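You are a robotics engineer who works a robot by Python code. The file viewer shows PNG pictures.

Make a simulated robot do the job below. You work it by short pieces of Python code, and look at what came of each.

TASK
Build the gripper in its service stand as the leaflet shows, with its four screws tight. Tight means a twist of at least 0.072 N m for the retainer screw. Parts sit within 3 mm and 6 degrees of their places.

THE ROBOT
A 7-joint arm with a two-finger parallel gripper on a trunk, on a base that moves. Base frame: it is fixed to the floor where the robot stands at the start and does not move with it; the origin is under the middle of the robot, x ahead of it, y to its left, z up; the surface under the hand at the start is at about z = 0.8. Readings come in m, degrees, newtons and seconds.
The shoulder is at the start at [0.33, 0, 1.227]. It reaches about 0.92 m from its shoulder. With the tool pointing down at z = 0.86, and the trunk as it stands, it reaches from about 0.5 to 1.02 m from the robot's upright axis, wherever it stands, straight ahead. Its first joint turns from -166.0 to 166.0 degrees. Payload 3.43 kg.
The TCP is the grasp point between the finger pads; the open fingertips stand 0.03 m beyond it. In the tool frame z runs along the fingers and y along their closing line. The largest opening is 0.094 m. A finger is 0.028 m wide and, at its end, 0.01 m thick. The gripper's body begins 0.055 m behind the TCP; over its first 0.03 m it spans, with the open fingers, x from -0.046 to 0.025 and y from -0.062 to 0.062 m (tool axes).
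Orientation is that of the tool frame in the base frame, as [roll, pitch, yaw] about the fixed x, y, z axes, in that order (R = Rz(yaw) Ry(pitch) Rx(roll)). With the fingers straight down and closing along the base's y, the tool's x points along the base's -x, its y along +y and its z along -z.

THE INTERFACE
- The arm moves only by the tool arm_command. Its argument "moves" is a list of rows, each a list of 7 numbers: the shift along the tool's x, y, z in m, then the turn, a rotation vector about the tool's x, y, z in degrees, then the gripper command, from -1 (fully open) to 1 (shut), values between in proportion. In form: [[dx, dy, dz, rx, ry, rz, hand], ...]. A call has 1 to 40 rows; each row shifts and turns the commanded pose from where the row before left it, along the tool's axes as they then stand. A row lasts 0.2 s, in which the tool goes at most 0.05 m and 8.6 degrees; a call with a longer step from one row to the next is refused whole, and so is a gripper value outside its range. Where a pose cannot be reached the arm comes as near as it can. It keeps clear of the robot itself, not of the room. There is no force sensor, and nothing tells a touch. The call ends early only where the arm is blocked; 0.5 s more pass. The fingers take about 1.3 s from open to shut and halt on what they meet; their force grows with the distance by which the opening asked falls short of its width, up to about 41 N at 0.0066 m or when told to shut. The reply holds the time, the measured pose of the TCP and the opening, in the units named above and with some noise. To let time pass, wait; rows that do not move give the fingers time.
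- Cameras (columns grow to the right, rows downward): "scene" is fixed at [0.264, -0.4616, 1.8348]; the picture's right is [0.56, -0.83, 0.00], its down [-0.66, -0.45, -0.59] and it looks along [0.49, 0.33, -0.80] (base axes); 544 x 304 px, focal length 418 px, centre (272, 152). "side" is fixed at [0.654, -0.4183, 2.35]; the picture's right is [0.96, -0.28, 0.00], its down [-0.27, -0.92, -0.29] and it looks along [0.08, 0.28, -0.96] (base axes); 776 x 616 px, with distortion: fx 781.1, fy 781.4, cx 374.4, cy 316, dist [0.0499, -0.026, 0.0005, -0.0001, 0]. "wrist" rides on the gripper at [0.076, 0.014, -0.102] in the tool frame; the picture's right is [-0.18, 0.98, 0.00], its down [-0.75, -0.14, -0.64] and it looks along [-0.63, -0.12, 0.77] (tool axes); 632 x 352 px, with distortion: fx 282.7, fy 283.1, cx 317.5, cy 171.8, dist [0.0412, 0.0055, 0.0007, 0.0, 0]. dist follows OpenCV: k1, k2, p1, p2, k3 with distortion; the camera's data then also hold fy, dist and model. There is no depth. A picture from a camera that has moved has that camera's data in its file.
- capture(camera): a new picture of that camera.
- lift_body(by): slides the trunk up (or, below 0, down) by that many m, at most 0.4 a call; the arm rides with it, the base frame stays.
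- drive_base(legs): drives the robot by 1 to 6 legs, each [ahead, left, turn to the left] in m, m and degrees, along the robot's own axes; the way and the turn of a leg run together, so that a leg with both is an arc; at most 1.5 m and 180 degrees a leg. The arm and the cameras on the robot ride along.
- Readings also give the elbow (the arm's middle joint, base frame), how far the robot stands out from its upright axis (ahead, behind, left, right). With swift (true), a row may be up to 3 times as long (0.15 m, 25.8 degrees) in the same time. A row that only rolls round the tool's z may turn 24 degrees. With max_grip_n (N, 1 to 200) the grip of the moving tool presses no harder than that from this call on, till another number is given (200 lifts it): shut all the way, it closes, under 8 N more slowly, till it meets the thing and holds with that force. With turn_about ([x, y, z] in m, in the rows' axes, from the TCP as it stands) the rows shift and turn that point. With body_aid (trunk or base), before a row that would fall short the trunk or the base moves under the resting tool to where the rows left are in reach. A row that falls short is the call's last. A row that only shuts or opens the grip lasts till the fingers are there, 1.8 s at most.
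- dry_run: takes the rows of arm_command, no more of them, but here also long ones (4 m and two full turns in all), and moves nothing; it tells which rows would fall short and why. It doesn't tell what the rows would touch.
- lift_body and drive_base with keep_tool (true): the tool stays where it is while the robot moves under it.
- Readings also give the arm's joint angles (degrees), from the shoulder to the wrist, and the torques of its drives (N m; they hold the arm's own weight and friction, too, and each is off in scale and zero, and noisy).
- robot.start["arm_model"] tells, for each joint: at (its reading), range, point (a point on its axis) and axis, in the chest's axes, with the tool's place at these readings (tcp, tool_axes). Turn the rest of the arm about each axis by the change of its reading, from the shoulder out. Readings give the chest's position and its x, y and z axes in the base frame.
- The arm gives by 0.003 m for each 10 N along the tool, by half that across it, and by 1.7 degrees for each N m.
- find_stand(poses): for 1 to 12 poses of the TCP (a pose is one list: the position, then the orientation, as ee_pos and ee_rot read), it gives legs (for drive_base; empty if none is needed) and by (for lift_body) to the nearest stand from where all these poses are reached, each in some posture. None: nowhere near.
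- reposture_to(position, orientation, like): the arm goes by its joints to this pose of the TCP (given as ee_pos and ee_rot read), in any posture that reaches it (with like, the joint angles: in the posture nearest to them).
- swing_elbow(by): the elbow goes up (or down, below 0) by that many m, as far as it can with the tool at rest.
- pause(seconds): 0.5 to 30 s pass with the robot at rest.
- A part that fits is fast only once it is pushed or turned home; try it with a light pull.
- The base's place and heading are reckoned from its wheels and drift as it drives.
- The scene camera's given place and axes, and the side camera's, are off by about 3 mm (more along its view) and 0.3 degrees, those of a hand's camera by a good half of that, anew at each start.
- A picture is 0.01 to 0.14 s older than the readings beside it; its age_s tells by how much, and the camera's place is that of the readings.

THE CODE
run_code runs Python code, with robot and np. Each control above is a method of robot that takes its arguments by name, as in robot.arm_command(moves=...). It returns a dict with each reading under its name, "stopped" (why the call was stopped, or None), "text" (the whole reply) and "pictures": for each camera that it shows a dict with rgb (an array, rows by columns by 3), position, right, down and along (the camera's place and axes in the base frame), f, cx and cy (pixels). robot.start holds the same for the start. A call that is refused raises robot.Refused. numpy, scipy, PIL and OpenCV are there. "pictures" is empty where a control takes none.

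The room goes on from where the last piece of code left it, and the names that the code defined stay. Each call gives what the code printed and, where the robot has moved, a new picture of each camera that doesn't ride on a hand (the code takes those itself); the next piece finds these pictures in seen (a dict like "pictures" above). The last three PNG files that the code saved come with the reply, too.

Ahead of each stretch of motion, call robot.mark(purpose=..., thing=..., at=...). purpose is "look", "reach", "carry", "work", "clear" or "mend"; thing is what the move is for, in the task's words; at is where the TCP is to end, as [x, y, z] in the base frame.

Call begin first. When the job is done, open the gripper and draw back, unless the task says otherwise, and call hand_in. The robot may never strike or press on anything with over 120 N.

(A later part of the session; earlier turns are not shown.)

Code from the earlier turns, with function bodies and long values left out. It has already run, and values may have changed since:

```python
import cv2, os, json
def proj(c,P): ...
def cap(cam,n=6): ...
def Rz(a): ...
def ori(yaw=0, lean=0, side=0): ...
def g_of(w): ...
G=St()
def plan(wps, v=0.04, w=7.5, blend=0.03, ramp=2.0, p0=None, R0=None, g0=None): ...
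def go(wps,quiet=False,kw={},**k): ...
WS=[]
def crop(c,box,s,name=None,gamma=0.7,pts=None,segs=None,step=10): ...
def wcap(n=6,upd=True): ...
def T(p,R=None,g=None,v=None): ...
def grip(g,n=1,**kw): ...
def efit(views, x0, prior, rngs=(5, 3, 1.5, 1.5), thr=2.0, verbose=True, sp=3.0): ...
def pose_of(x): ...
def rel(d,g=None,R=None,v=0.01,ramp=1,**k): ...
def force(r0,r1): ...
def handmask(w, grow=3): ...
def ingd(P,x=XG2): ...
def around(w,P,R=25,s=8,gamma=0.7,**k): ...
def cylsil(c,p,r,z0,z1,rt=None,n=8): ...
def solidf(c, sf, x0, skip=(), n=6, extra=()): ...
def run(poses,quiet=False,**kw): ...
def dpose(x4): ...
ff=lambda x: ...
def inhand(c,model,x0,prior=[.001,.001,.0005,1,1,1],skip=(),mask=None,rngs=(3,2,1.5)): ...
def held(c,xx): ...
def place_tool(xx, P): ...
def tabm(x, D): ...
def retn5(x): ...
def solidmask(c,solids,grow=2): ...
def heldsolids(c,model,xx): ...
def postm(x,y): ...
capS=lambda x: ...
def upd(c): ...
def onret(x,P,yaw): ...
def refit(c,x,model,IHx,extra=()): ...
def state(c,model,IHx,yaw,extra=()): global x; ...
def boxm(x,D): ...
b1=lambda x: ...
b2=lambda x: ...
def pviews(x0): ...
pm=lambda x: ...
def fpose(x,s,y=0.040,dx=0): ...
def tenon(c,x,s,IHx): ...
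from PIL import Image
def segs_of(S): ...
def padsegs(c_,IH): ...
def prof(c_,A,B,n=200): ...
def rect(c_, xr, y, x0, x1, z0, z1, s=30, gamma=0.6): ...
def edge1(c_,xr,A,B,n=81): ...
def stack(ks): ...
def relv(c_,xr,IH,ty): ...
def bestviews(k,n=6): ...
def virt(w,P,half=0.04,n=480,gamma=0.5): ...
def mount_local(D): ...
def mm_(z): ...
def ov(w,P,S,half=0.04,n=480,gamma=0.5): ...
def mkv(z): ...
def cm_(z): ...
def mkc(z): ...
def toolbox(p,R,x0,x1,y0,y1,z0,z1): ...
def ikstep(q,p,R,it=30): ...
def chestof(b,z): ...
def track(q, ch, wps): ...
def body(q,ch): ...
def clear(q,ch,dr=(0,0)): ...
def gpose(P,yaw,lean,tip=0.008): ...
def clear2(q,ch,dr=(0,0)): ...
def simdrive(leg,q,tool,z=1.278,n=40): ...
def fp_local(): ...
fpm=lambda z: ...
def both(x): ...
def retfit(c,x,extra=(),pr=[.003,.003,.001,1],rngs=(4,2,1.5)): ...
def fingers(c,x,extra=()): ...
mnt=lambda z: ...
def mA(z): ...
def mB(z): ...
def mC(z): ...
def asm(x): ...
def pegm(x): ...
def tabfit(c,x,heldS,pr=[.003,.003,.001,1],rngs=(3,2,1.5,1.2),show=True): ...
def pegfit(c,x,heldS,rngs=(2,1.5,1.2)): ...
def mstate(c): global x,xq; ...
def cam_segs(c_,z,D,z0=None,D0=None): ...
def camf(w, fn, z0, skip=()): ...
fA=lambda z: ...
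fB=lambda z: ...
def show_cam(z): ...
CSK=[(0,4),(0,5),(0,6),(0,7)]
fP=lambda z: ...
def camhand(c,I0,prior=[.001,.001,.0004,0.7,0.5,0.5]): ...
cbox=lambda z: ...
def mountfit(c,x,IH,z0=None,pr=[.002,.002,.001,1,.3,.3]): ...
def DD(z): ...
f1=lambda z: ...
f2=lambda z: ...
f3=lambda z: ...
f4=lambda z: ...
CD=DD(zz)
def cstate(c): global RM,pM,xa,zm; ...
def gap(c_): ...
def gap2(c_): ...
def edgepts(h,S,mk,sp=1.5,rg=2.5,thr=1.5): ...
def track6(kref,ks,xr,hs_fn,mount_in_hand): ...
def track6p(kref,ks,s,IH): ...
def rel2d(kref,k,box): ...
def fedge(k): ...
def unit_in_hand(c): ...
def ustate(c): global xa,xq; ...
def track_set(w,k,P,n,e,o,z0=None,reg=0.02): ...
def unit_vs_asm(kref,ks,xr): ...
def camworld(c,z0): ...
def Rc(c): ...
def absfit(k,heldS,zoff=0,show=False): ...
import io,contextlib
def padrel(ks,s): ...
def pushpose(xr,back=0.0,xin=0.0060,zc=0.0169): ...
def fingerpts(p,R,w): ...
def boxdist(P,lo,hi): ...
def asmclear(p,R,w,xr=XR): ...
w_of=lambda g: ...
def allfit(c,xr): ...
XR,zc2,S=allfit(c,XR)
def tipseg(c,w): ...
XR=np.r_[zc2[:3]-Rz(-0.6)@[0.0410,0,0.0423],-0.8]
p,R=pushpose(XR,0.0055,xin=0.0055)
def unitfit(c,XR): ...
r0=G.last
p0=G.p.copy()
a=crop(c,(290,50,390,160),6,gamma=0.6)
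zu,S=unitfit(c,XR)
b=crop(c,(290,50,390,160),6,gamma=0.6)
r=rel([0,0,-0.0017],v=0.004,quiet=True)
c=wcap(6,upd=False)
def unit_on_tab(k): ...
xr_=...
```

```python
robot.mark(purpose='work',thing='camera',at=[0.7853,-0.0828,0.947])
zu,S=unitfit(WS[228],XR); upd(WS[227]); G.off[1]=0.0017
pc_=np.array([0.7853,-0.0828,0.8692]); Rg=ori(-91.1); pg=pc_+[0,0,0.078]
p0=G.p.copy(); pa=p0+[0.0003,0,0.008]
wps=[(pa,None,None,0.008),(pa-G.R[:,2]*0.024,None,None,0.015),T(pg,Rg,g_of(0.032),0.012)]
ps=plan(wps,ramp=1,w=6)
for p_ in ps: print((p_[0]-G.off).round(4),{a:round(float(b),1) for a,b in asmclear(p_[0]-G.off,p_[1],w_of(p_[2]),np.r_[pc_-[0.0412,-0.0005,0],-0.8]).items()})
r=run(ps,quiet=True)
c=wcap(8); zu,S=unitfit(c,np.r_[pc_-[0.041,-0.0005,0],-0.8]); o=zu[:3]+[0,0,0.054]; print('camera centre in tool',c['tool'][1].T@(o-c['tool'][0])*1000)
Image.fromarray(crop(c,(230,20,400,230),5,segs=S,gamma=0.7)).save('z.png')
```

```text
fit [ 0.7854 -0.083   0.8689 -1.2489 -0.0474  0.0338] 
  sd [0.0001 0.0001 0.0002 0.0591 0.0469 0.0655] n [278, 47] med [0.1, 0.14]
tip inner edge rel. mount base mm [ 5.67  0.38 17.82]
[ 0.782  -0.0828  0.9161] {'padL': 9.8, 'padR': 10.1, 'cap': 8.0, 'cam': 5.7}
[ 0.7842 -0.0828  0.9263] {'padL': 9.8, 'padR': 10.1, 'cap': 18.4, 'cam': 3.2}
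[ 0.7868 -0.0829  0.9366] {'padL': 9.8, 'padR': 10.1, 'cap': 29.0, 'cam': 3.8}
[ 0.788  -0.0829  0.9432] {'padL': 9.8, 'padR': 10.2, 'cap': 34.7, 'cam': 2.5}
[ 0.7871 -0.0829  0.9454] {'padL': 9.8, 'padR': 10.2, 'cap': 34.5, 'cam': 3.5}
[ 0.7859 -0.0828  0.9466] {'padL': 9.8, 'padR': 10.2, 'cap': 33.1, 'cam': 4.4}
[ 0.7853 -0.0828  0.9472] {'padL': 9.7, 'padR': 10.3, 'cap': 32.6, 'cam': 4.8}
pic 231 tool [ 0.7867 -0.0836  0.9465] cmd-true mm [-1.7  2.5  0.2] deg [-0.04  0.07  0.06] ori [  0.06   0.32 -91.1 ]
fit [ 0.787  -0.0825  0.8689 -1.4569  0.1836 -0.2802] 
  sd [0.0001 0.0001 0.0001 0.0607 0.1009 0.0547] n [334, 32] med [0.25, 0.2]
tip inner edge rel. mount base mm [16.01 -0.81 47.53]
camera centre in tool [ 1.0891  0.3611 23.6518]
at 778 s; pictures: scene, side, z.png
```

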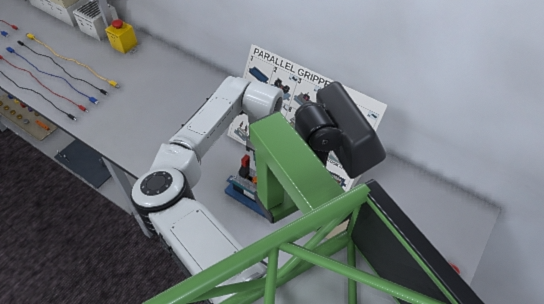

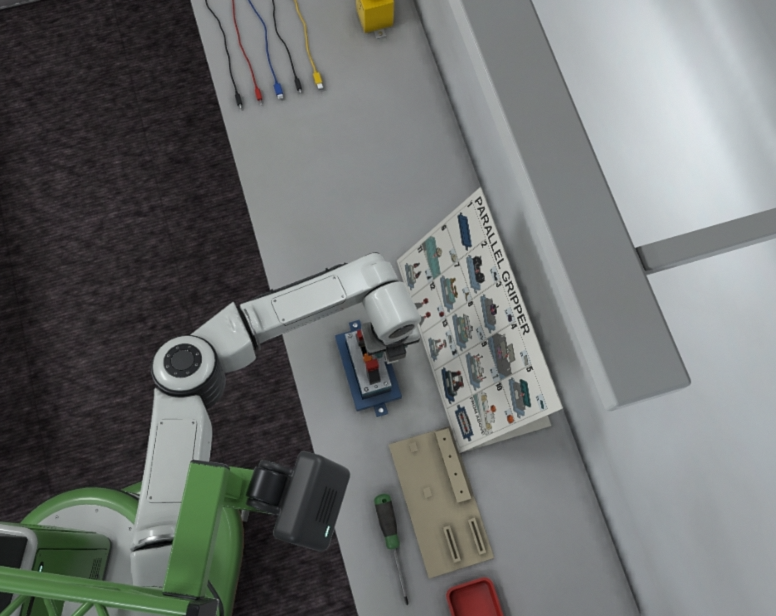

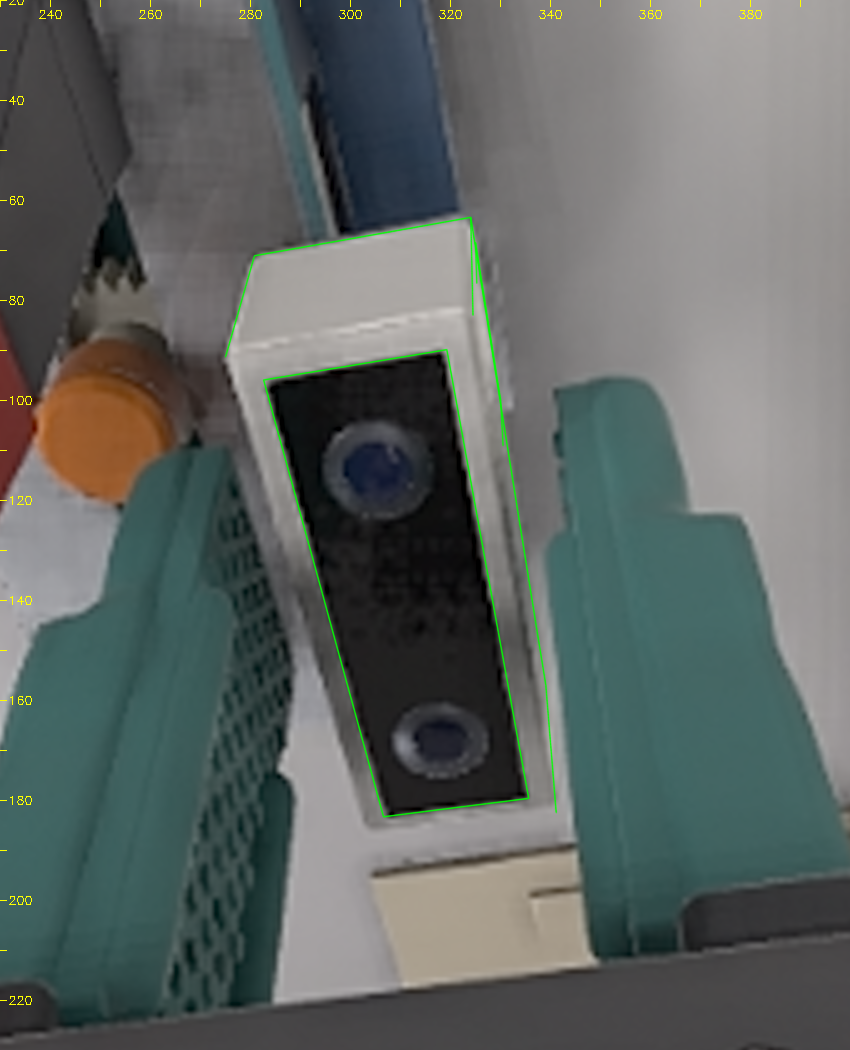

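```python
r=grip(1,quiet=True,max_grip_n=1); print(r['width'])
r=robot.pause(seconds=0.6); G.last=r; print(r['width'])
c=wcap(6,upd=False); kB=len(WS)-1; r1=G.last
if r['width']<0.024:
    r=go([(G.p+[0,0,0.0035],None,None,0.002)],ramp=1,quiet=True); print(force(r1,r),r['width'])
    c=wcap(6,upd=False)
Image.fromarray(np.hstack([crop(WS[k],(230,20,370,200),4,gamma=0.6) for k in (kB-1,kB,len(WS)-1)])).save('z.png')
for k in (kB-1,kB,len(WS)-1): z,S=unitfit(WS[k],np.r_[zu[:3]-[0.041,-0.0005,0]+[0,0,0.001*(k>kB)],-0.8])
```

```text
0.0218
0.0218
pic 232 tool [ 0.7854 -0.0827  0.947 ] cmd-true mm [-0.5  1.6 -0.3] deg [0.13 0.15 0.17] ori [ -0.     0.12 -91.21]
[-1.  -2.2 -0.6] 0.0218
pic 233 tool [ 0.7843 -0.0823  0.9498] cmd-true mm [0.6 1.2 0.5] deg [ 0.06 -0.09  0.01] ori [ -0.14   0.37 -91.05]
fit [ 0.787  -0.0825  0.8689 -1.4626  0.195  -0.2655] 
  sd [0.0001 0.0001 0.0001 0.0607 0.101  0.0545] n [334, 28] med [0.25, 0.16]
tip inner edge rel. mount base mm [16.01 -0.81 47.54]
Traceback (most recent call last):
  File "code294", line 8, in <module>
    for k in (kB-1,kB,len(WS)-1): z,S=unitfit(WS[k],np.r_[zu[:3]-[0.041,-0.0005,0]+[0,0,0.001*(k>kB)],-0.8])
                                      ~~~~~~~^^^^^^^^^^^^^^^^^^^^^^^^^^^^^^^^^^^^^^^^^^^^^^^^^^^^^^^^^^^^^^^
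  File "code290", line 9, in unitfit
    gc=camf(c,lambda z:(up_(z),CD),z0,CSK); gm=solidf(c,mnt,z0,extra=cbox(up_(z0)))
                                               ~~~~~~^^^^^^^^^^^^^^^^^^^^^^^^^^^^^^
  File "code168", line 22, in solidf
    K=np.array(K); k,i,j=K[:,:3].astype(int).T
                         ~^^^^^^
IndexError: too many indices for array: array is 1-dimensional, but 2 were indexed
at 783 s; pictures: scene, side, z.png
```

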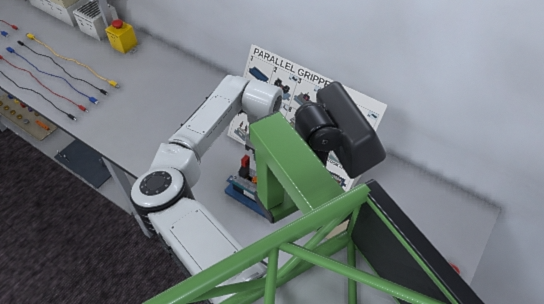

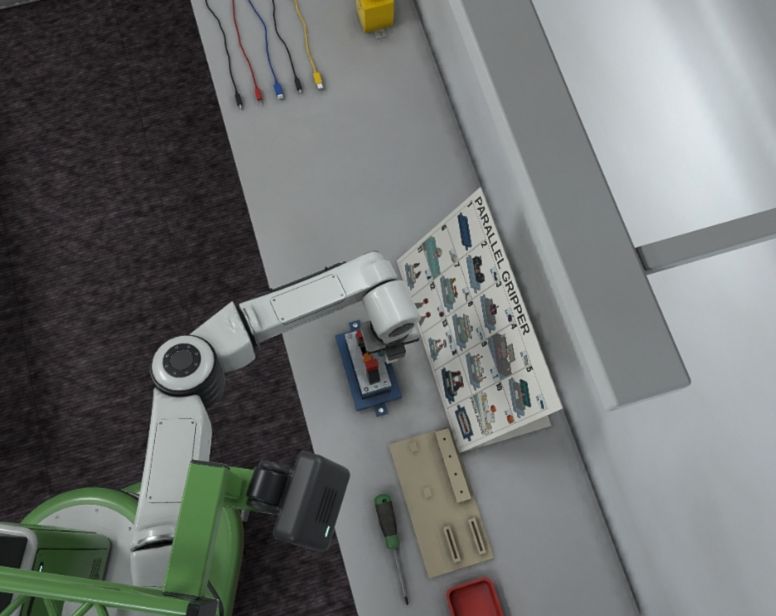

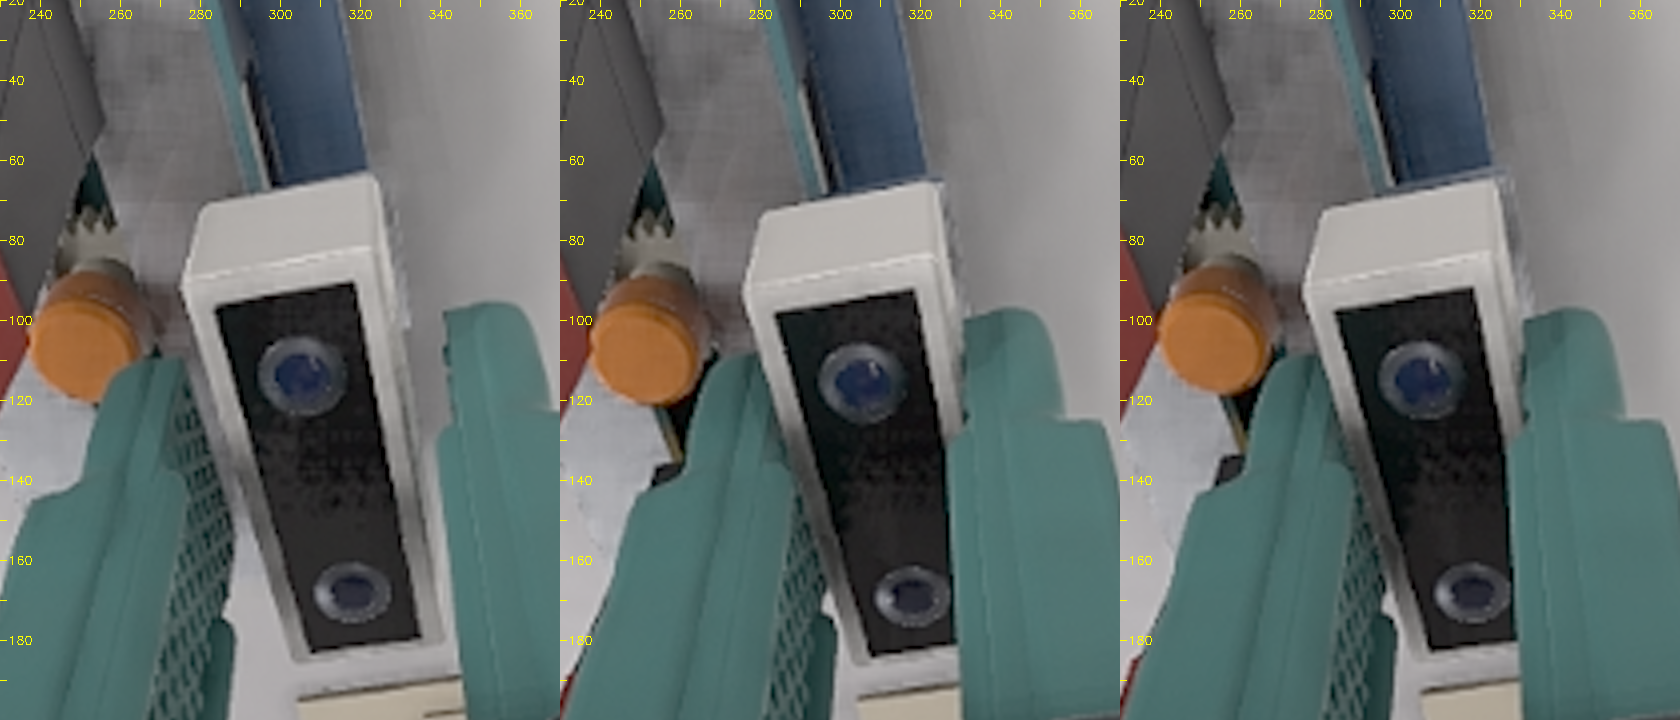

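```python
w=WS[231]; xr=np.r_[zu[:3]-Rz(-0.8)@[0.041,0,0],-0.8]
U=mnt(zu)+cbox(np.r_[zu[:3]+[0,0,0.0423],zu[3:]]); hm=handmask(w['width'],1)*handmask(0.0218,1); hm2=hm*solidmask(w,U,3)
xr=efit([(w,retn5,hm2*solidmask(w,asm(xr),3)*solidmask(w,capS(xr),2)),(w,lambda x:cylsil(w,x[:3]+[0,0,0.0042],0.009,0,0.0107),hm2),(w,solidf(w,asm,xr,extra=U),hm2)],xr,[.001,.001,.0003,0.5],rngs=(3,2,1.5),sp=1.5)
A=[edgepts(w,retn5(xr),hm2*solidmask(w,asm(xr),3)*solidmask(w,capS(xr),2)),edgepts(w,cylsil(w,xr[:3]+[0,0,0.0042],0.009,0,0.0107),hm2),edgepts(w,solidf(w,asm,xr)(xr),hm2,thr=3)]
A=[np.concatenate([a[i] for a in A]) for i in range(3)]
zc_=np.r_[zu[:3]+[0,0,0.0423],zu[3:]]; B=edgepts(w,camf(w,fP,zc_,CSK)(zc_),handmask(0.0218,0),sp=1)
o=zu[:3]+[0,0,0.054]
for k in (232,233):
    dz=(w['tool'][0]-WS[k]['tool'][0])[2]*1000
    za,m1=track_set(w,k,*A,o,[0,0,dz,0,0,0],reg=0.05); zb,m2=track_set(w,k,*B,o,None,reg=0.05)
    print(k,'camera rel. assembly',np.round(zb-za,2),' camera in hand',np.round(zb,2),round(m1,2),round(m2,2))
prev=None
for i,(p,R,g,r) in enumerate(G.log):
    if 720<r['time']<747: print(i,round(r['time'],2),np.round(p*1000,1),np.round((np.array(r['ee_pos'])-p)*1000,1),r['chest position'][2],r['joint torques'])
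```

```text
fit [ 0.7449 -0.0818  0.8687 -1.0384] 
  sd [0.0001 0.     0.0001 0.0873] n [72, 38, 473] med [0.81, 0.5, 0.37]
232 camera rel. assembly [-0.05 -0.14 -0.1  -0.2  -0.06  0.03]  camera in hand [-0.24 -1.02 -0.45  0.06  0.17 -0.  ] 0.08 0.08
233 camera rel. assembly [-0.27 -0.11  2.27  0.2   0.15 -0.09]  camera in hand [-0.24 -1.03 -1.3   0.31 -0.17  0.05] 0.13 0.09
257 720.8 [781.1 -81.7 943.9] [-0.5 -1.6 -1.6] 1.2768 [1.22, 15.56, -8.82, 3.78, -0.71, -0.02, 0.08]
258 721.7 [781.1 -80.9 937.4] [-1.  -1.   3.2] 1.2769 [1.12, 14.65, -7.55, 3.15, -0.51, -0.03, 0.12]
259 722.8 [781.2 -81.6 936.4] [-0.4 -0.5 -2.4] 1.2767 [1.14, 15.81, -8.62, 4.9, -0.8, 0.16, 0.08]
260 723.7 [780.8 -81.6 926.9] [ 1.1 -1.2  2. ] 1.2769 [-0.06, 15.24, -7.07, 3.47, -0.61, -0.34, 0.13]
261 724.2 [780.8 -81.6 924.9] [ 1.1 -1.2  4. ] 1.2769 [0.8, 13.26, -5.8, 2.66, -0.26, -0.17, 0.14]
262 724.9 [780.8 -81.6 922.9] [ 1.1 -1.2  6. ] 1.277 [-0.05, 11.76, -3.33, 0.84, 0.42, -0.33, 0.13]
263 725.7 [780.8 -81.6 932.1] [-1.5 -0.7 -2.9] 1.2765 [1.56, 17.53, -11.09, 4.74, -1.1, 0.1, 0.11]
264 727.9 [792.3 -98.3 977.9] [-1.6  1.1 -1.2] 1.2785 [1.54, 15.41, -8.54, 3.59, -0.71, -0.08, 0.1]
265 731.3 [ 991.  -502.9  873.2] [ 1.2 -0.7 -1.7] 1.2743 [1.15, 17.23, -7.83, 4.74, -0.67, 0.01, 0.13]
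266 732.5 [ 997.4 -504.3  839.4] [ 1.3 -0.4 -1. ] 1.2771 [0.58, 17.19, -7.13, 5.56, -0.78, 0.01, 0.04]
267 733.7 [ 997.4 -504.3  839.4] [-0.9  0.2 -0.5] 1.2771 [1.33, 17.09, -6.54, 4.37, -0.69, 0.06, 0.14]
268 737.7 [780.9 -82.  980.6] [-0.1 -1.4 -0.6] 1.2781 [1.25, 15.67, -8.98, 4.12, -0.85, -0.05, 0.09]
269 738.9 [781.4 -81.1 960.2] [ 0.3 -1.   0.2] 1.2781 [1.47, 15.68, -9.22, 3.62, -0.92, 0.09, 0.07]
270 740.2 [781.5 -81.5 954.2] [-0.4 -0.4 -0.9] 1.2781 [1.17, 15.35, -8.53, 3.69, -0.81, -0.03, 0.13]
271 740.9 [781.5 -81.5 943. ] [-0.  -0.8  7.2] 1.2786 [1.37, 12.31, -3.94, 0.98, 0.13, -0.16, 0.09]
272 741.9 [781.5 -81.5 953.7] [ 0.1 -0.3  0.4] 1.2781 [1.3, 15.7, -8.84, 3.17, -0.94, -0.03, 0.11]
273 742.7 [781.5 -81.5 941.5] [-0.4 -0.4  9.1] 1.2783 [1.01, 10.96, -1.88, 0.97, 0.39, -0.43, 0.09]
274 743.8 [781.5 -81.5 951.1] [-0.5 -0.1  0. ] 1.278 [1.87, 16.52, -8.71, 3.94, -0.9, -0.09, 0.1]
275 744.6 [781.5 -81.5 951.9] [ 0.4 -0.  -0.7] 1.2782 [1.64, 16.09, -8.71, 3.91, -1.14, -0.14, 0.16]
276 745.1 [781.5 -81.5 949.5] [-0.6  0.8  0.8] 1.2782 [1.66, 15.77, -8.96, 4.43, -0.91, 0.0, 0.14]
277 745.6 [781.5 -81.5 948.1] [-0.6  0.8  2.1] 1.2783 [1.22, 14.28, -6.91, 2.92, -0.53, 0.06, 0.16]
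278 746.1 [781.5 -81.5 945.8] [-0.5  0.8  4.3] 1.2784 [0.8, 13.23, -5.8, 3.09, -0.23, -0.01, 0.17]
279 746.9 [781.5 -81.5 940.8] [-0.4  0.8  9. ] 1.2794 [1.56, 10.22, -1.1, 1.39, 0.36, -0.57, 0.18]
at 783 s; pictures: none, as the robot has not moved
```

```python
import inspect
from PIL import Image
c=wcap(6,False)
Image.fromarray(np.clip(c['rgb'],0,255).astype(np.uint8)).resize((1264,704),Image.LANCZOS).save('w.png')
s=cap('scene',8); Image.fromarray(np.clip(s['rgb'],0,255).astype(np.uint8)).resize((1632,912),Image.LANCZOS).save('s.png')
d=cap('side',8); Image.fromarray(np.clip(d['rgb'],0,255).astype(np.uint8)).resize((1552,1232),Image.LANCZOS).save('d.png')
import os; print(os.getcwd(), sorted(os.listdir('.'))[:200])
```

```text
pic 234 tool [ 0.7843 -0.0823  0.9498] cmd-true mm [0.6 1.2 0.5] deg [ 0.06 -0.09  0.01] ori [ -0.14   0.37 -91.05]
/workdir/runs/start0 ['.link', '.mark', '.new', '.shown', 'a.png', 'b.png', 'c.png', 'd.png', 'lf_c.png', 'lf_s.png', 'lf_w.png', 'now.json', 'p.png', 'p1.png', 'p2.png', 'pics', 'printed.txt', 's.png', 'sc0.png', 'si0.png', 't0.png', 'w.png', 'w0.png', 'z.png']
at 783 s; pictures: w.png, s.png, d.png
```

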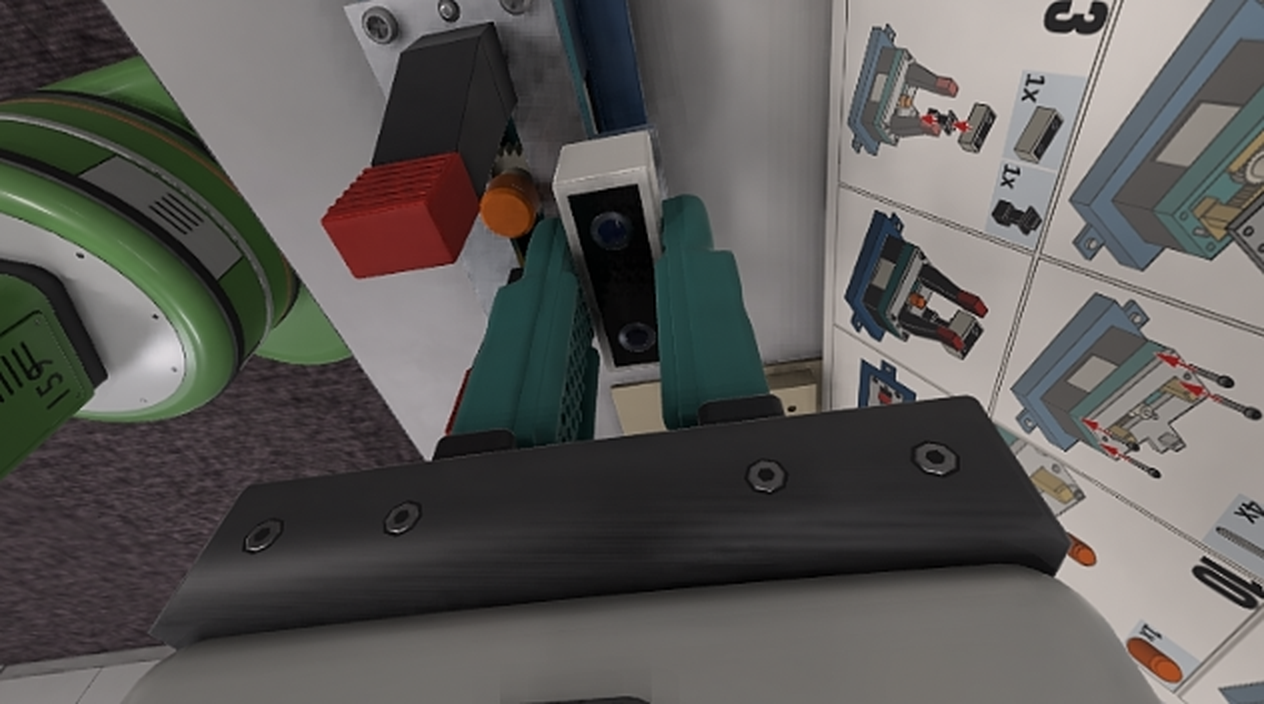

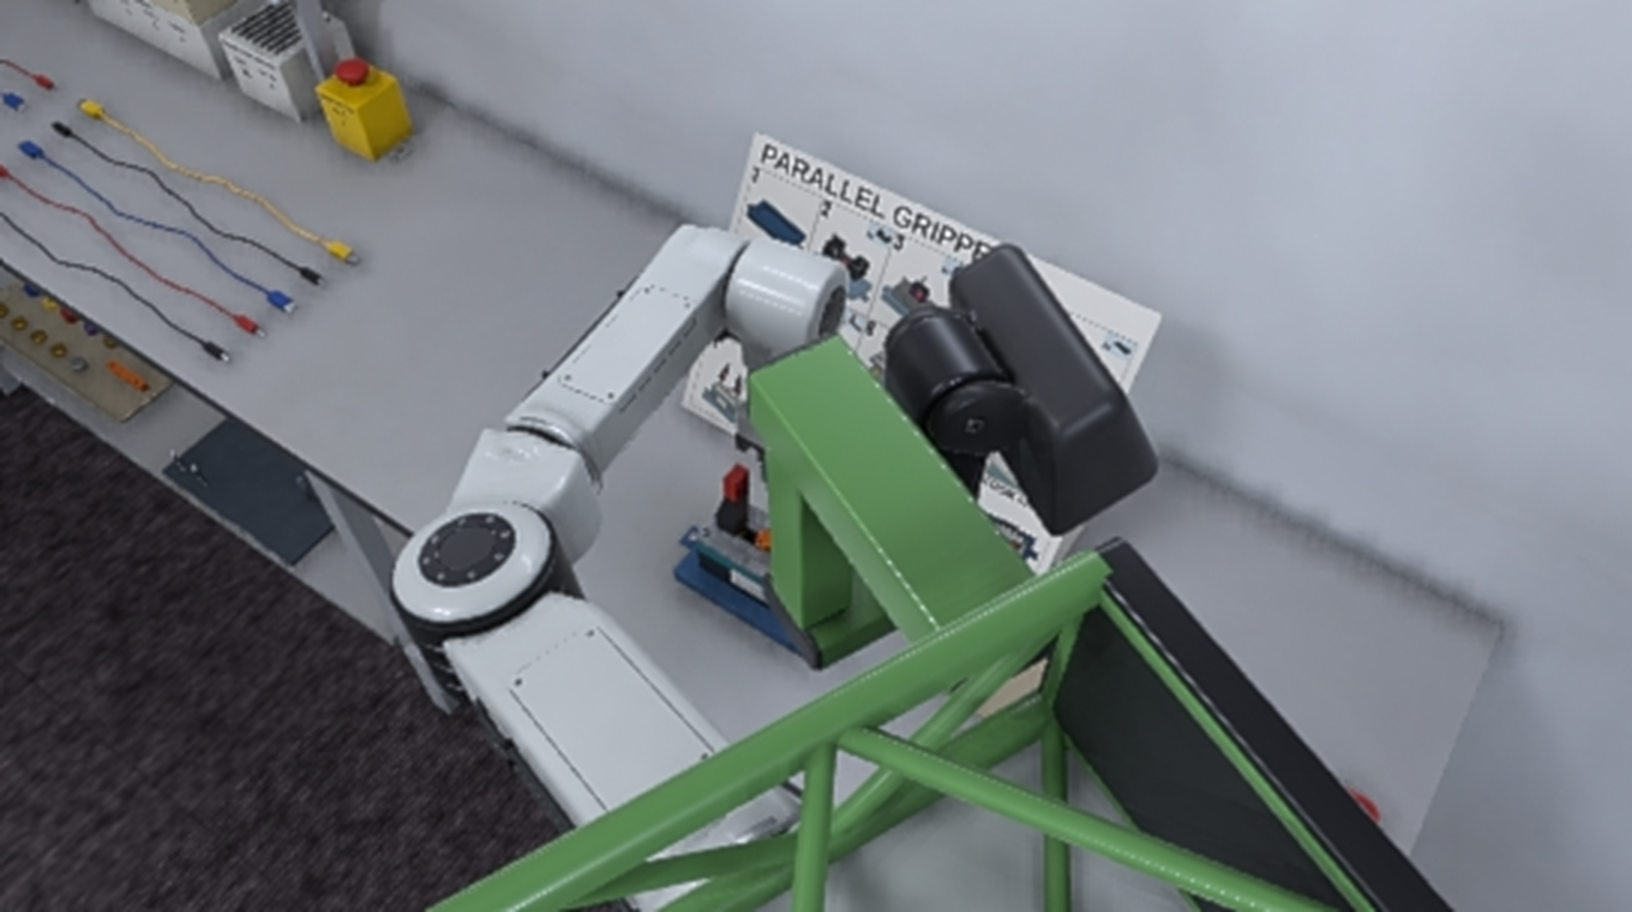

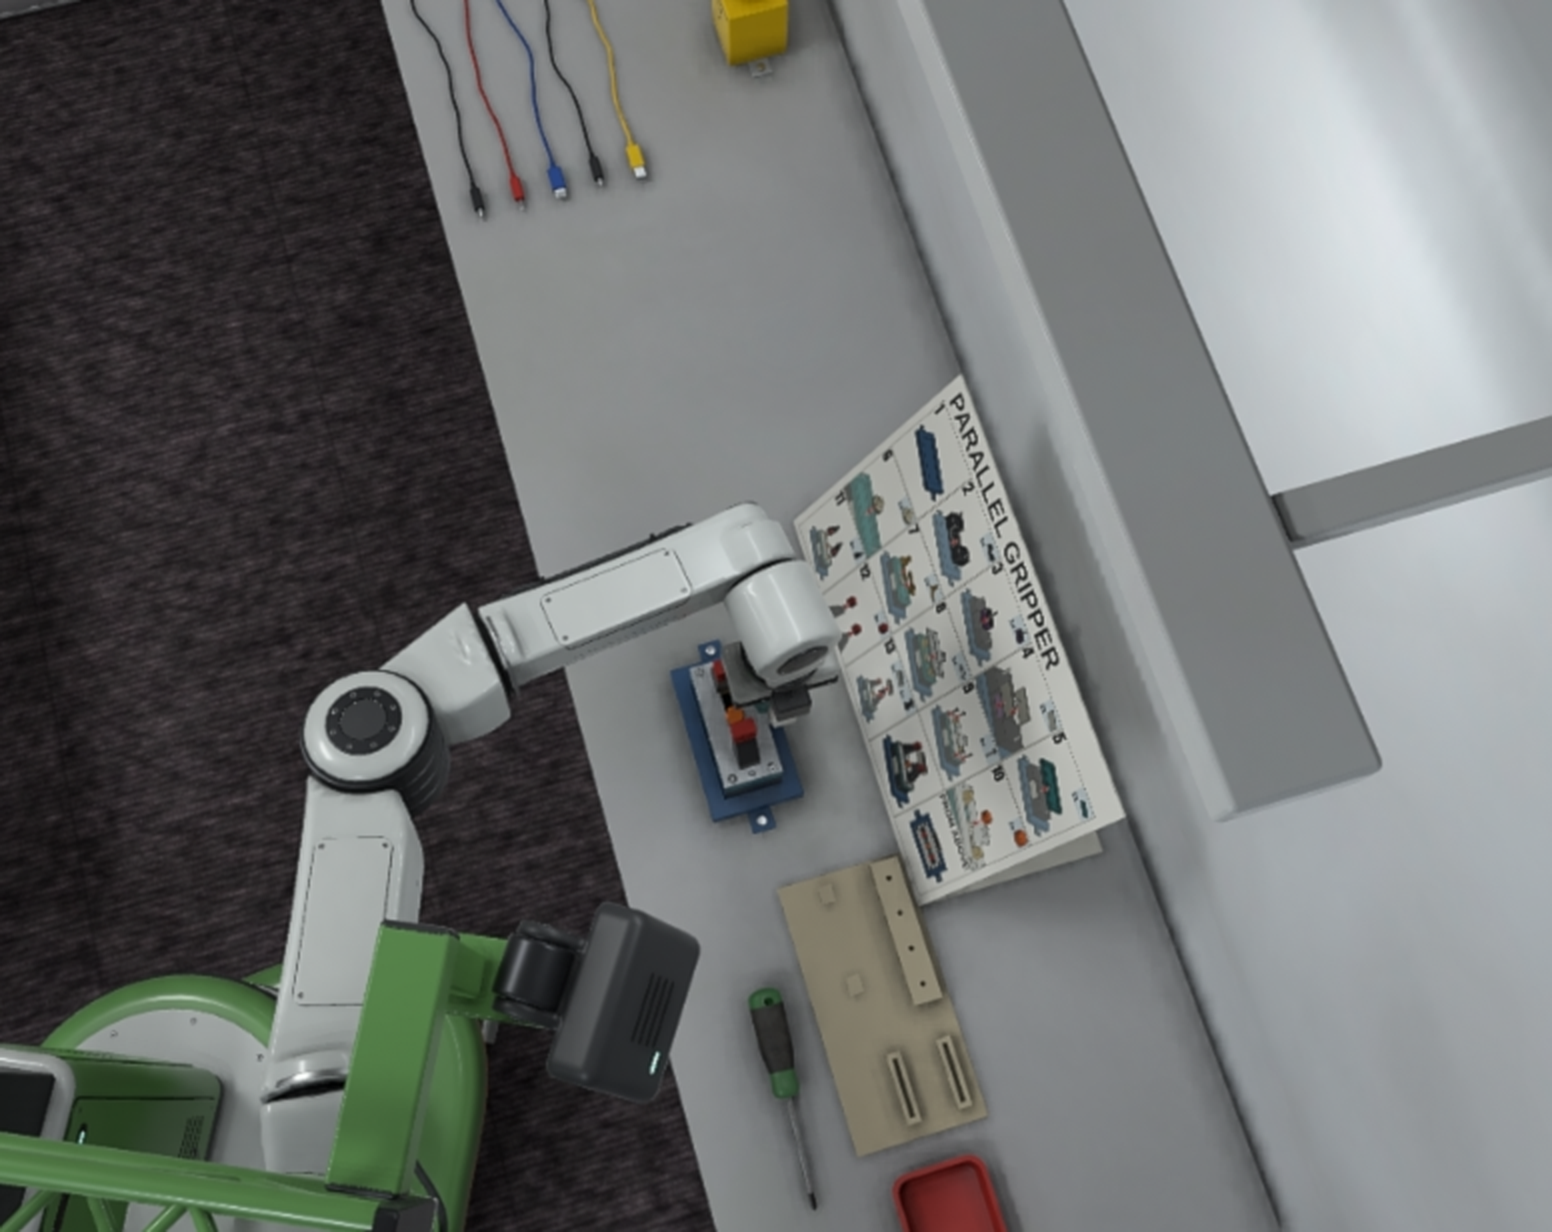

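```python
names=[k for k,v in globals().items() if callable(v) and getattr(v,'__module__',None) in (None,'__main__',go.__module__) and not k.startswith('_')]
print(names)
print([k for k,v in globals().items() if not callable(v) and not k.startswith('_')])
a=crop(WS[234],(150,40,290,160),8,'a.png')
b=crop(WS[234],(410,0,560,200),6,None); Image.fromarray(np.rot90(b,1)).save('b.png')
Image.open('lf_w.png').save('c.png')
```

```text
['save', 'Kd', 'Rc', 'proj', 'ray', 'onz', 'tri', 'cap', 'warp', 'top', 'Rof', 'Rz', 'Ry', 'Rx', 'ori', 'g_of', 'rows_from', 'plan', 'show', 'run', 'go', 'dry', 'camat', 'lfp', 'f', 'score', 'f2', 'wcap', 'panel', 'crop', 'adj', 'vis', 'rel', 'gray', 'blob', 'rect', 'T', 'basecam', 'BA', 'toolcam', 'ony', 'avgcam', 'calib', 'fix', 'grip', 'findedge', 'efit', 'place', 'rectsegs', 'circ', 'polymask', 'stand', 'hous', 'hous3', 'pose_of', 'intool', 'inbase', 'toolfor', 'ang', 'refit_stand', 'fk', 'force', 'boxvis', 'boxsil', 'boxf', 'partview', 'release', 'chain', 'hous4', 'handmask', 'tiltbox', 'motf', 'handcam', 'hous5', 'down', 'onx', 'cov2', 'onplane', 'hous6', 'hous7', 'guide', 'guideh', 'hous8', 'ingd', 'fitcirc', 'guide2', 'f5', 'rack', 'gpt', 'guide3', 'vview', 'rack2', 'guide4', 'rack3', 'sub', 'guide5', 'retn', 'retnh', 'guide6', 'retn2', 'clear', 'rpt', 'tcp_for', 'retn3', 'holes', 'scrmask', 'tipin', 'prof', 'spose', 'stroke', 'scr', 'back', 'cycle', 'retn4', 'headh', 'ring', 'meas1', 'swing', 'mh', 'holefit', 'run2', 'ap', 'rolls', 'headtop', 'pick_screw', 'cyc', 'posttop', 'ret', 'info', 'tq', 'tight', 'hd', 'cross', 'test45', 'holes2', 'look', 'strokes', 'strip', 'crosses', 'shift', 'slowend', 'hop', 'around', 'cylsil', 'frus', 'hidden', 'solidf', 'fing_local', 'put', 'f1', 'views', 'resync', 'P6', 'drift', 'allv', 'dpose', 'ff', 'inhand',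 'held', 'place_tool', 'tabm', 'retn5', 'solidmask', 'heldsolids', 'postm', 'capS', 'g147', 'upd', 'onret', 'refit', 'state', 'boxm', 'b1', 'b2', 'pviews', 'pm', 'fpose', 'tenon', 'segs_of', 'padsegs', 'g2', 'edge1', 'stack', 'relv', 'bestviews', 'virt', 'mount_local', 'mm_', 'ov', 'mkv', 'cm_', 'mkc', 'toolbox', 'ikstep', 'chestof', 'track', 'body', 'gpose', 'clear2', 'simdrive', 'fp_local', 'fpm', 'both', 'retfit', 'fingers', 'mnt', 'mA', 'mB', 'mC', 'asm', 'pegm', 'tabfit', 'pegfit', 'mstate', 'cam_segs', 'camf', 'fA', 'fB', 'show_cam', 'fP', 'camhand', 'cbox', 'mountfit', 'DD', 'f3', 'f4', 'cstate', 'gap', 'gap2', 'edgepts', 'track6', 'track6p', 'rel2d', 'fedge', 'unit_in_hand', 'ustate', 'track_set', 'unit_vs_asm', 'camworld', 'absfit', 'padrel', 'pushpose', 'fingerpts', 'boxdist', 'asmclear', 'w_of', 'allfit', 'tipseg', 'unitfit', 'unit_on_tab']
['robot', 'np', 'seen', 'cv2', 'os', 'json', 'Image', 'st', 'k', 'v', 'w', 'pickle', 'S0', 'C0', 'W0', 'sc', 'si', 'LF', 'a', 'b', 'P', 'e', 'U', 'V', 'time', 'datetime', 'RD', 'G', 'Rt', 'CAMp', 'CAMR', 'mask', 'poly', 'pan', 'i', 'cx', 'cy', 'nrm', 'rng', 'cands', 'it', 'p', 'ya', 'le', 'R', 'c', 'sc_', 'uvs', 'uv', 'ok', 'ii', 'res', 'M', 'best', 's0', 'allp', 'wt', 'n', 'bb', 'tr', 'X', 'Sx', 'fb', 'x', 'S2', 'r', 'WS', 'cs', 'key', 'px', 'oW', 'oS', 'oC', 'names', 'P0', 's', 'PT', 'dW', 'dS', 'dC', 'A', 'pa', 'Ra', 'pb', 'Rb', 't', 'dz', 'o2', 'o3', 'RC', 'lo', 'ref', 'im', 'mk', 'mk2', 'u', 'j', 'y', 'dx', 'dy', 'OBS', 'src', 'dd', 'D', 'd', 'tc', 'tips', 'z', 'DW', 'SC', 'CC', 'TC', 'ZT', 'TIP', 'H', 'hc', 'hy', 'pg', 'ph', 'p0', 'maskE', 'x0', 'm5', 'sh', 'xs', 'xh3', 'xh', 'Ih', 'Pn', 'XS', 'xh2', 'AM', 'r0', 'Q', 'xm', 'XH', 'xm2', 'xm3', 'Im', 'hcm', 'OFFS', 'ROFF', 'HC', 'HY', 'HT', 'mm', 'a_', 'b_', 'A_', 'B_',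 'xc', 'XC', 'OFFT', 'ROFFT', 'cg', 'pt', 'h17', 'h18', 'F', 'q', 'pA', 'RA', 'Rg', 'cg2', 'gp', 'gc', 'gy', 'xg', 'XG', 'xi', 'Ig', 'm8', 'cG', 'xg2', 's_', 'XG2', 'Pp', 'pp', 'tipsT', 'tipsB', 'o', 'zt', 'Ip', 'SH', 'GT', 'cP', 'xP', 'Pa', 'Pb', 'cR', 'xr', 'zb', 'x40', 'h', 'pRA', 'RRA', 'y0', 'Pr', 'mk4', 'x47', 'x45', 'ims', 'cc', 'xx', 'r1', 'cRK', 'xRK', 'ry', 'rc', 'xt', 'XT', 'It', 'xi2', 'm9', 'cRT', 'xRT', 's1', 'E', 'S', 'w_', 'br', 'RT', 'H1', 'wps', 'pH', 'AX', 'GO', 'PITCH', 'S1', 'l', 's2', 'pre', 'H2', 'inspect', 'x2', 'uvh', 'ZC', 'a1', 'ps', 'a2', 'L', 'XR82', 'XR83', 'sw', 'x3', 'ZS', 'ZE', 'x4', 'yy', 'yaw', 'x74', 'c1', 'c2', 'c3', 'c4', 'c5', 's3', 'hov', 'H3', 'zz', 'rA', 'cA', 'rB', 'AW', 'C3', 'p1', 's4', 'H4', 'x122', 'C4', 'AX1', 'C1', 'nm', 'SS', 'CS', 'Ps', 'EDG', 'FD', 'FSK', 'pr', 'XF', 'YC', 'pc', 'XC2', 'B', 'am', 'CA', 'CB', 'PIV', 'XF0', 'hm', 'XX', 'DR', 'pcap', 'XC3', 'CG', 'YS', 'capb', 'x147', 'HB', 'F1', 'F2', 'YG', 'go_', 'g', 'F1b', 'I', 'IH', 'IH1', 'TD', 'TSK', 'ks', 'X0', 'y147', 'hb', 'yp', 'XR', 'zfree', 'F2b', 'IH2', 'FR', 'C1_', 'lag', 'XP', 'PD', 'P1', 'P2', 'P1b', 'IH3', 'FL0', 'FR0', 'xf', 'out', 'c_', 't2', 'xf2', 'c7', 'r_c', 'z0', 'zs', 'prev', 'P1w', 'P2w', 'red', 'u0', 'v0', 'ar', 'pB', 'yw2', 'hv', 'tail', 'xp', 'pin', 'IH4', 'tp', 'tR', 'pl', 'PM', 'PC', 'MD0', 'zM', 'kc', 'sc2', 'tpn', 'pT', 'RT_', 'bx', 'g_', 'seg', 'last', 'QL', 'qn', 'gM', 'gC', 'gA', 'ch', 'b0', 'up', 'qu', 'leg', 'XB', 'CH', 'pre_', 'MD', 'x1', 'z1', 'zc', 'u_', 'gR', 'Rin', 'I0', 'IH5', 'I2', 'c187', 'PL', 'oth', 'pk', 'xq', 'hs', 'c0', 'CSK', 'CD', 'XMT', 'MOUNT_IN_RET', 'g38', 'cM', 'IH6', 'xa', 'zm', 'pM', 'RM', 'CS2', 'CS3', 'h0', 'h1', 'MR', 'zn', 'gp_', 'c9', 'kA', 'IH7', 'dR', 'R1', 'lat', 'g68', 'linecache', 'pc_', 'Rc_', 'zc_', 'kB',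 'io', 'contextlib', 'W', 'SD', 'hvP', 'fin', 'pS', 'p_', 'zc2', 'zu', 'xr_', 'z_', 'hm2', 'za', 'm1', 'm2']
at 783 s; pictures: a.png, b.png, c.png
```

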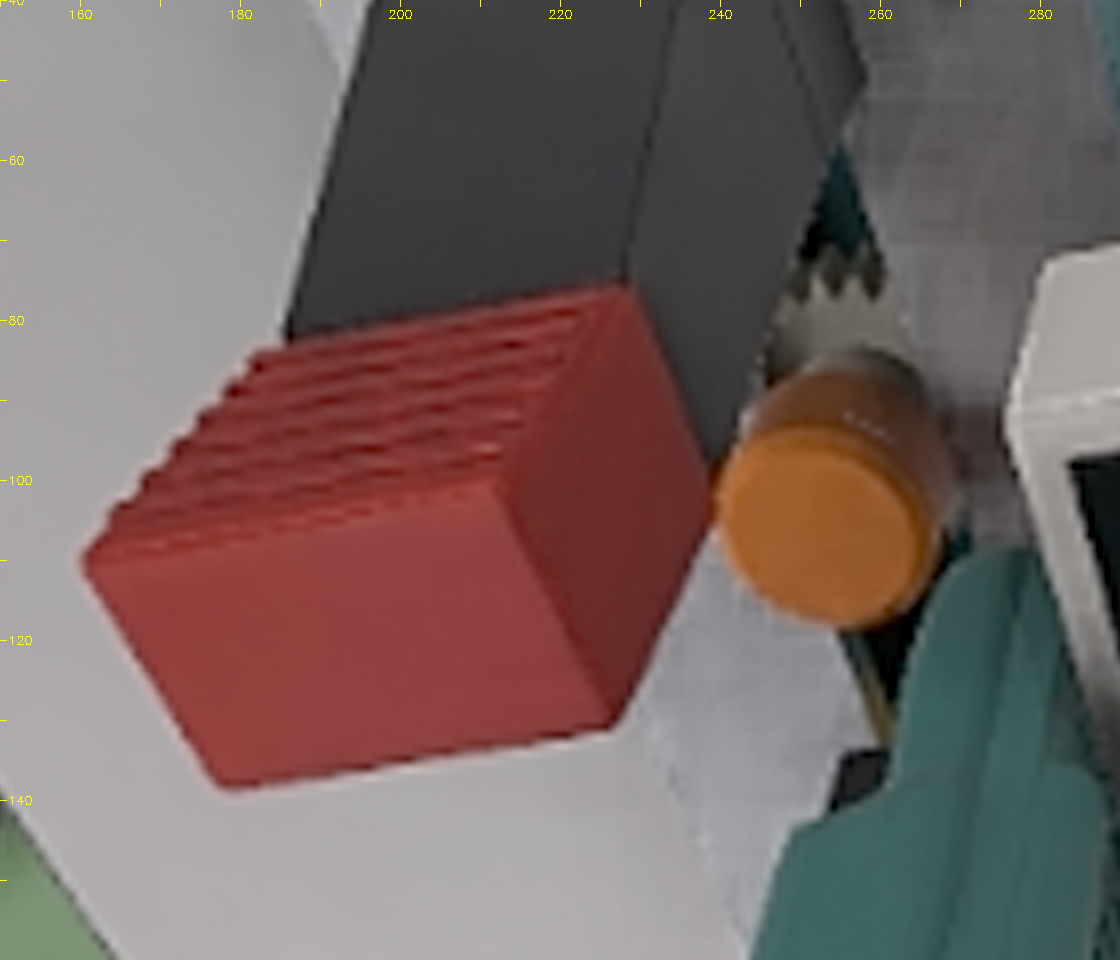

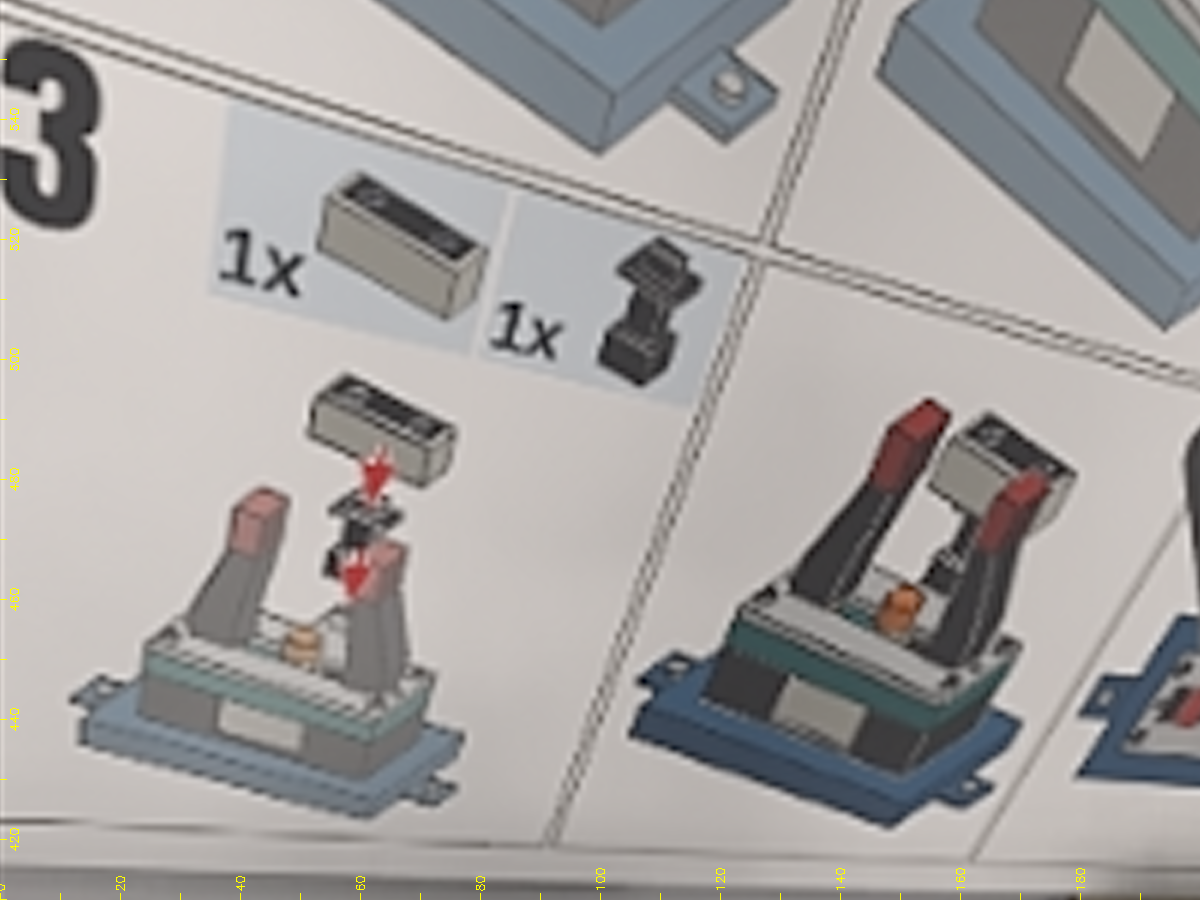

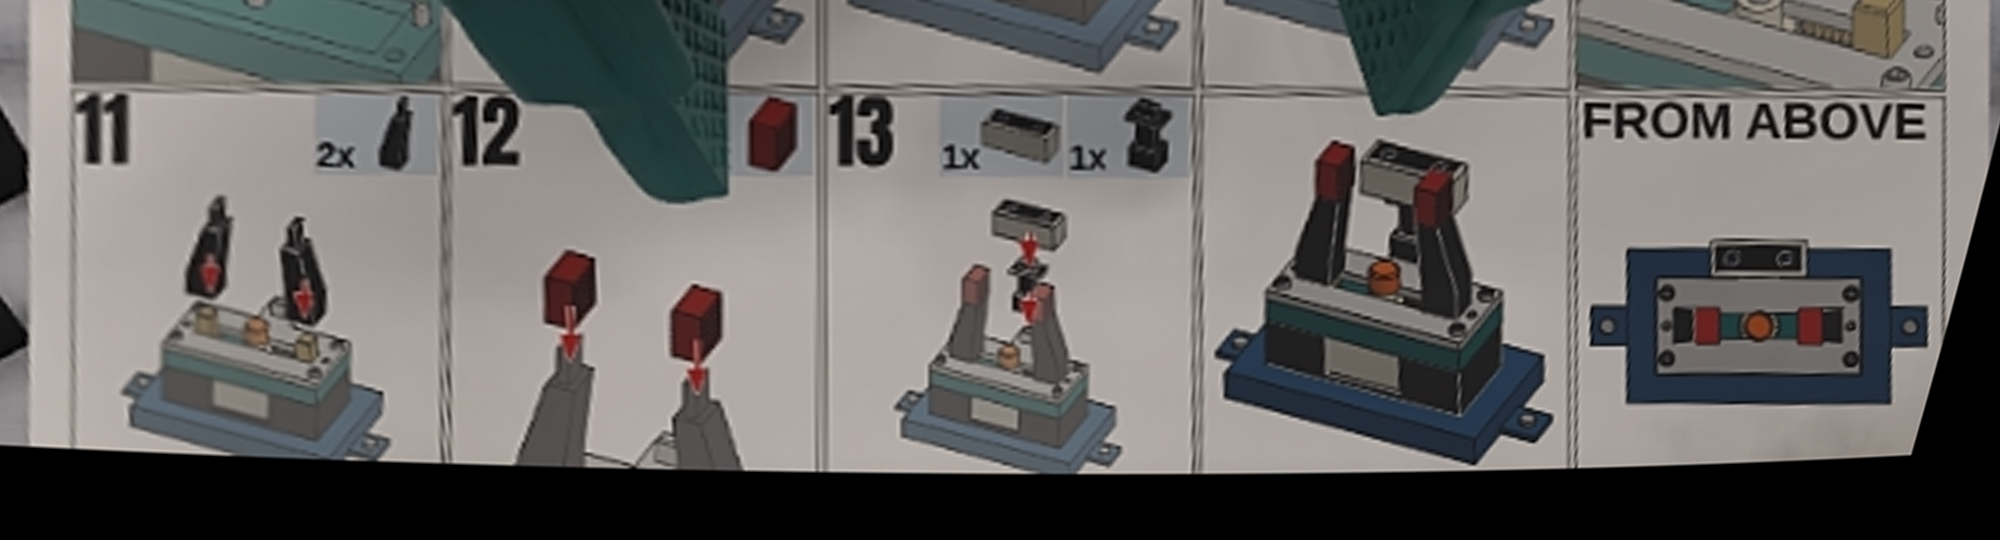

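```python
print(XR)
tiles=[]
info_=[]
for i in range(150,235):
    c=WS[i]
    for sgn in (1,-1):
        Pw=np.array([0.7448+0.0,-0.0815+sgn*0.031,0.946])
        try:
            uv=proj(c,[Pw])[0]
        except Exception as e: continue
        dvec=Pw-c['position']
        if 20<uv[0]<610 and 20<uv[1]<330 and dvec@c['along']>0:
            im=c['rgb'][int(uv[1])-8:int(uv[1])+8,int(uv[0])-8:int(uv[0])+8]
            redfrac=np.mean((im[...,0]>1.7*im[...,1])&(im[...,0]>50))
            if redfrac>0.5:
                info_.append((i,sgn,np.round(-dvec*1000).astype(int).tolist()))
for x_ in info_: print(x_)
```

```text
[ 0.7442 -0.0807  0.8696 -0.8   ]
(166, -1, [16, 82, 144])
(167, -1, [16, 82, 144])
(168, -1, [16, 81, 144])
(169, -1, [17, 80, 129])
(171, -1, [14, 80, 129])
(173, -1, [14, 81, 129])
(180, 1, [19, 81, 148])
(181, 1, [17, 82, 145])
(182, 1, [19, 82, 143])
(183, 1, [18, 82, 145])
(184, 1, [18, 82, 139])
(187, 1, [17, 74, 186])
(187, -1, [17, 136, 186])
(192, 1, [-53, -12, 107])
(192, -1, [-53, 50, 107])
(193, 1, [-61, -13, 81])
(193, -1, [-61, 49, 81])
(194, 1, [-62, -12, 78])
(194, -1, [-62, 50, 78])
(195, 1, [-61, -13, 73])
(195, -1, [-61, 49, 73])
(196, 1, [-61, -13, 67])
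(196, -1, [-61, 49, 67])
(197, 1, [-63, -13, 67])
(197, -1, [-63, 49, 67])
(198, -1, [-51, 34, 116])
(201, 1, [-61, -12, 119])
(201, -1, [-61, 50, 119])
(202, 1, [-60, -10, 100])
(202, -1, [-60, 52, 100])
(203, 1, [-60, -11, 92])
(203, -1, [-60, 51, 92])
(204, 1, [-60, -11, 89])
(204, -1, [-60, 51, 89])
(205, 1, [-60, -11, 93])
(205, -1, [-60, 51, 93])
(206, 1, [-60, -11, 89])
(206, -1, [-60, 51, 89])
(207, 1, [-60, -10, 90])
(207, -1, [-60, 52, 90])
(208, 1, [-59, -10, 91])
(208, -1, [-59, 52, 91])
(209, 1, [-60, -9, 90])
(209, -1, [-60, 53, 90])
(210, 1, [-60, -9, 90])
(210, -1, [-60, 53, 90])
(211, 1, [-60, -9, 90])
(211, -1, [-60, 53, 90])
(212, 1, [-60, -10, 88])
(212, -1, [-60, 52, 88])
(213, 1, [-59, -11, 91])
(213, -1, [-59, 51, 91])
(214, 1, [-60, -10, 90])
(214, -1, [-60, 52, 90])
(215, 1, [-59, -11, 93])
(215, -1, [-59, 51, 93])
(216, 1, [-58, -11, 103])
(216, -1, [-58, 51, 103])
(217, 1, [-61, -12, 102])
(217, -1, [-61, 50, 102])
(218, 1, [-61, -12, 97])
(218, -1, [-61, 50, 97])
(219, 1, [-62, -12, 88])
(219, -1, [-62, 50, 88])
(220, 1, [-62, -11, 88])
(220, -1, [-62, 51, 88])
(221, 1, [-62, -11, 91])
(221, -1, [-62, 51, 91])
(222, 1, [-60, -10, 89])
(222, -1, [-60, 52, 89])
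(223, 1, [-60, -9, 90])
(223, -1, [-60, 53, 90])
(224, 1, [-59, -11, 90])
(224, -1, [-59, 51, 90])
(225, 1, [-61, -11, 95])
(225, -1, [-61, 51, 95])
(226, 1, [104, 46, 128])
(227, 1, [86, 43, 75])
(228, 1, [84, 45, 69])
(229, 1, [85, 44, 68])
(230, 1, [85, 44, 67])
(231, 1, [61, 43, 104])
(232, 1, [59, 45, 105])
(233, 1, [59, 45, 107])
(234, 1, [59, 45, 107])
at 783 s; pictures: none, as the robot has not moved
```

```python
tl=[]
for i,sgn,Rr in [(166,-1,35),(173,-1,35),(187,-1,35),(196,-1,70),(196,1,70),(184,1,35)]:
    c=WS[i]; Pw=np.array([0.7448,-0.0815+sgn*0.031,0.946])
    a=around(c,Pw,R=Rr,s=280/Rr*1.0,gamma=0.7)
    a=cv2.resize(a,(560,560)); cv2.putText(a,f'{i} {sgn}',(200,540),0,0.9,(0,255,0),2); tl.append(a)
Image.fromarray(np.vstack([np.hstack(tl[:3]),np.hstack(tl[3:])])).save('a.png')
```

```text
at 783 s; pictures: a.png
```

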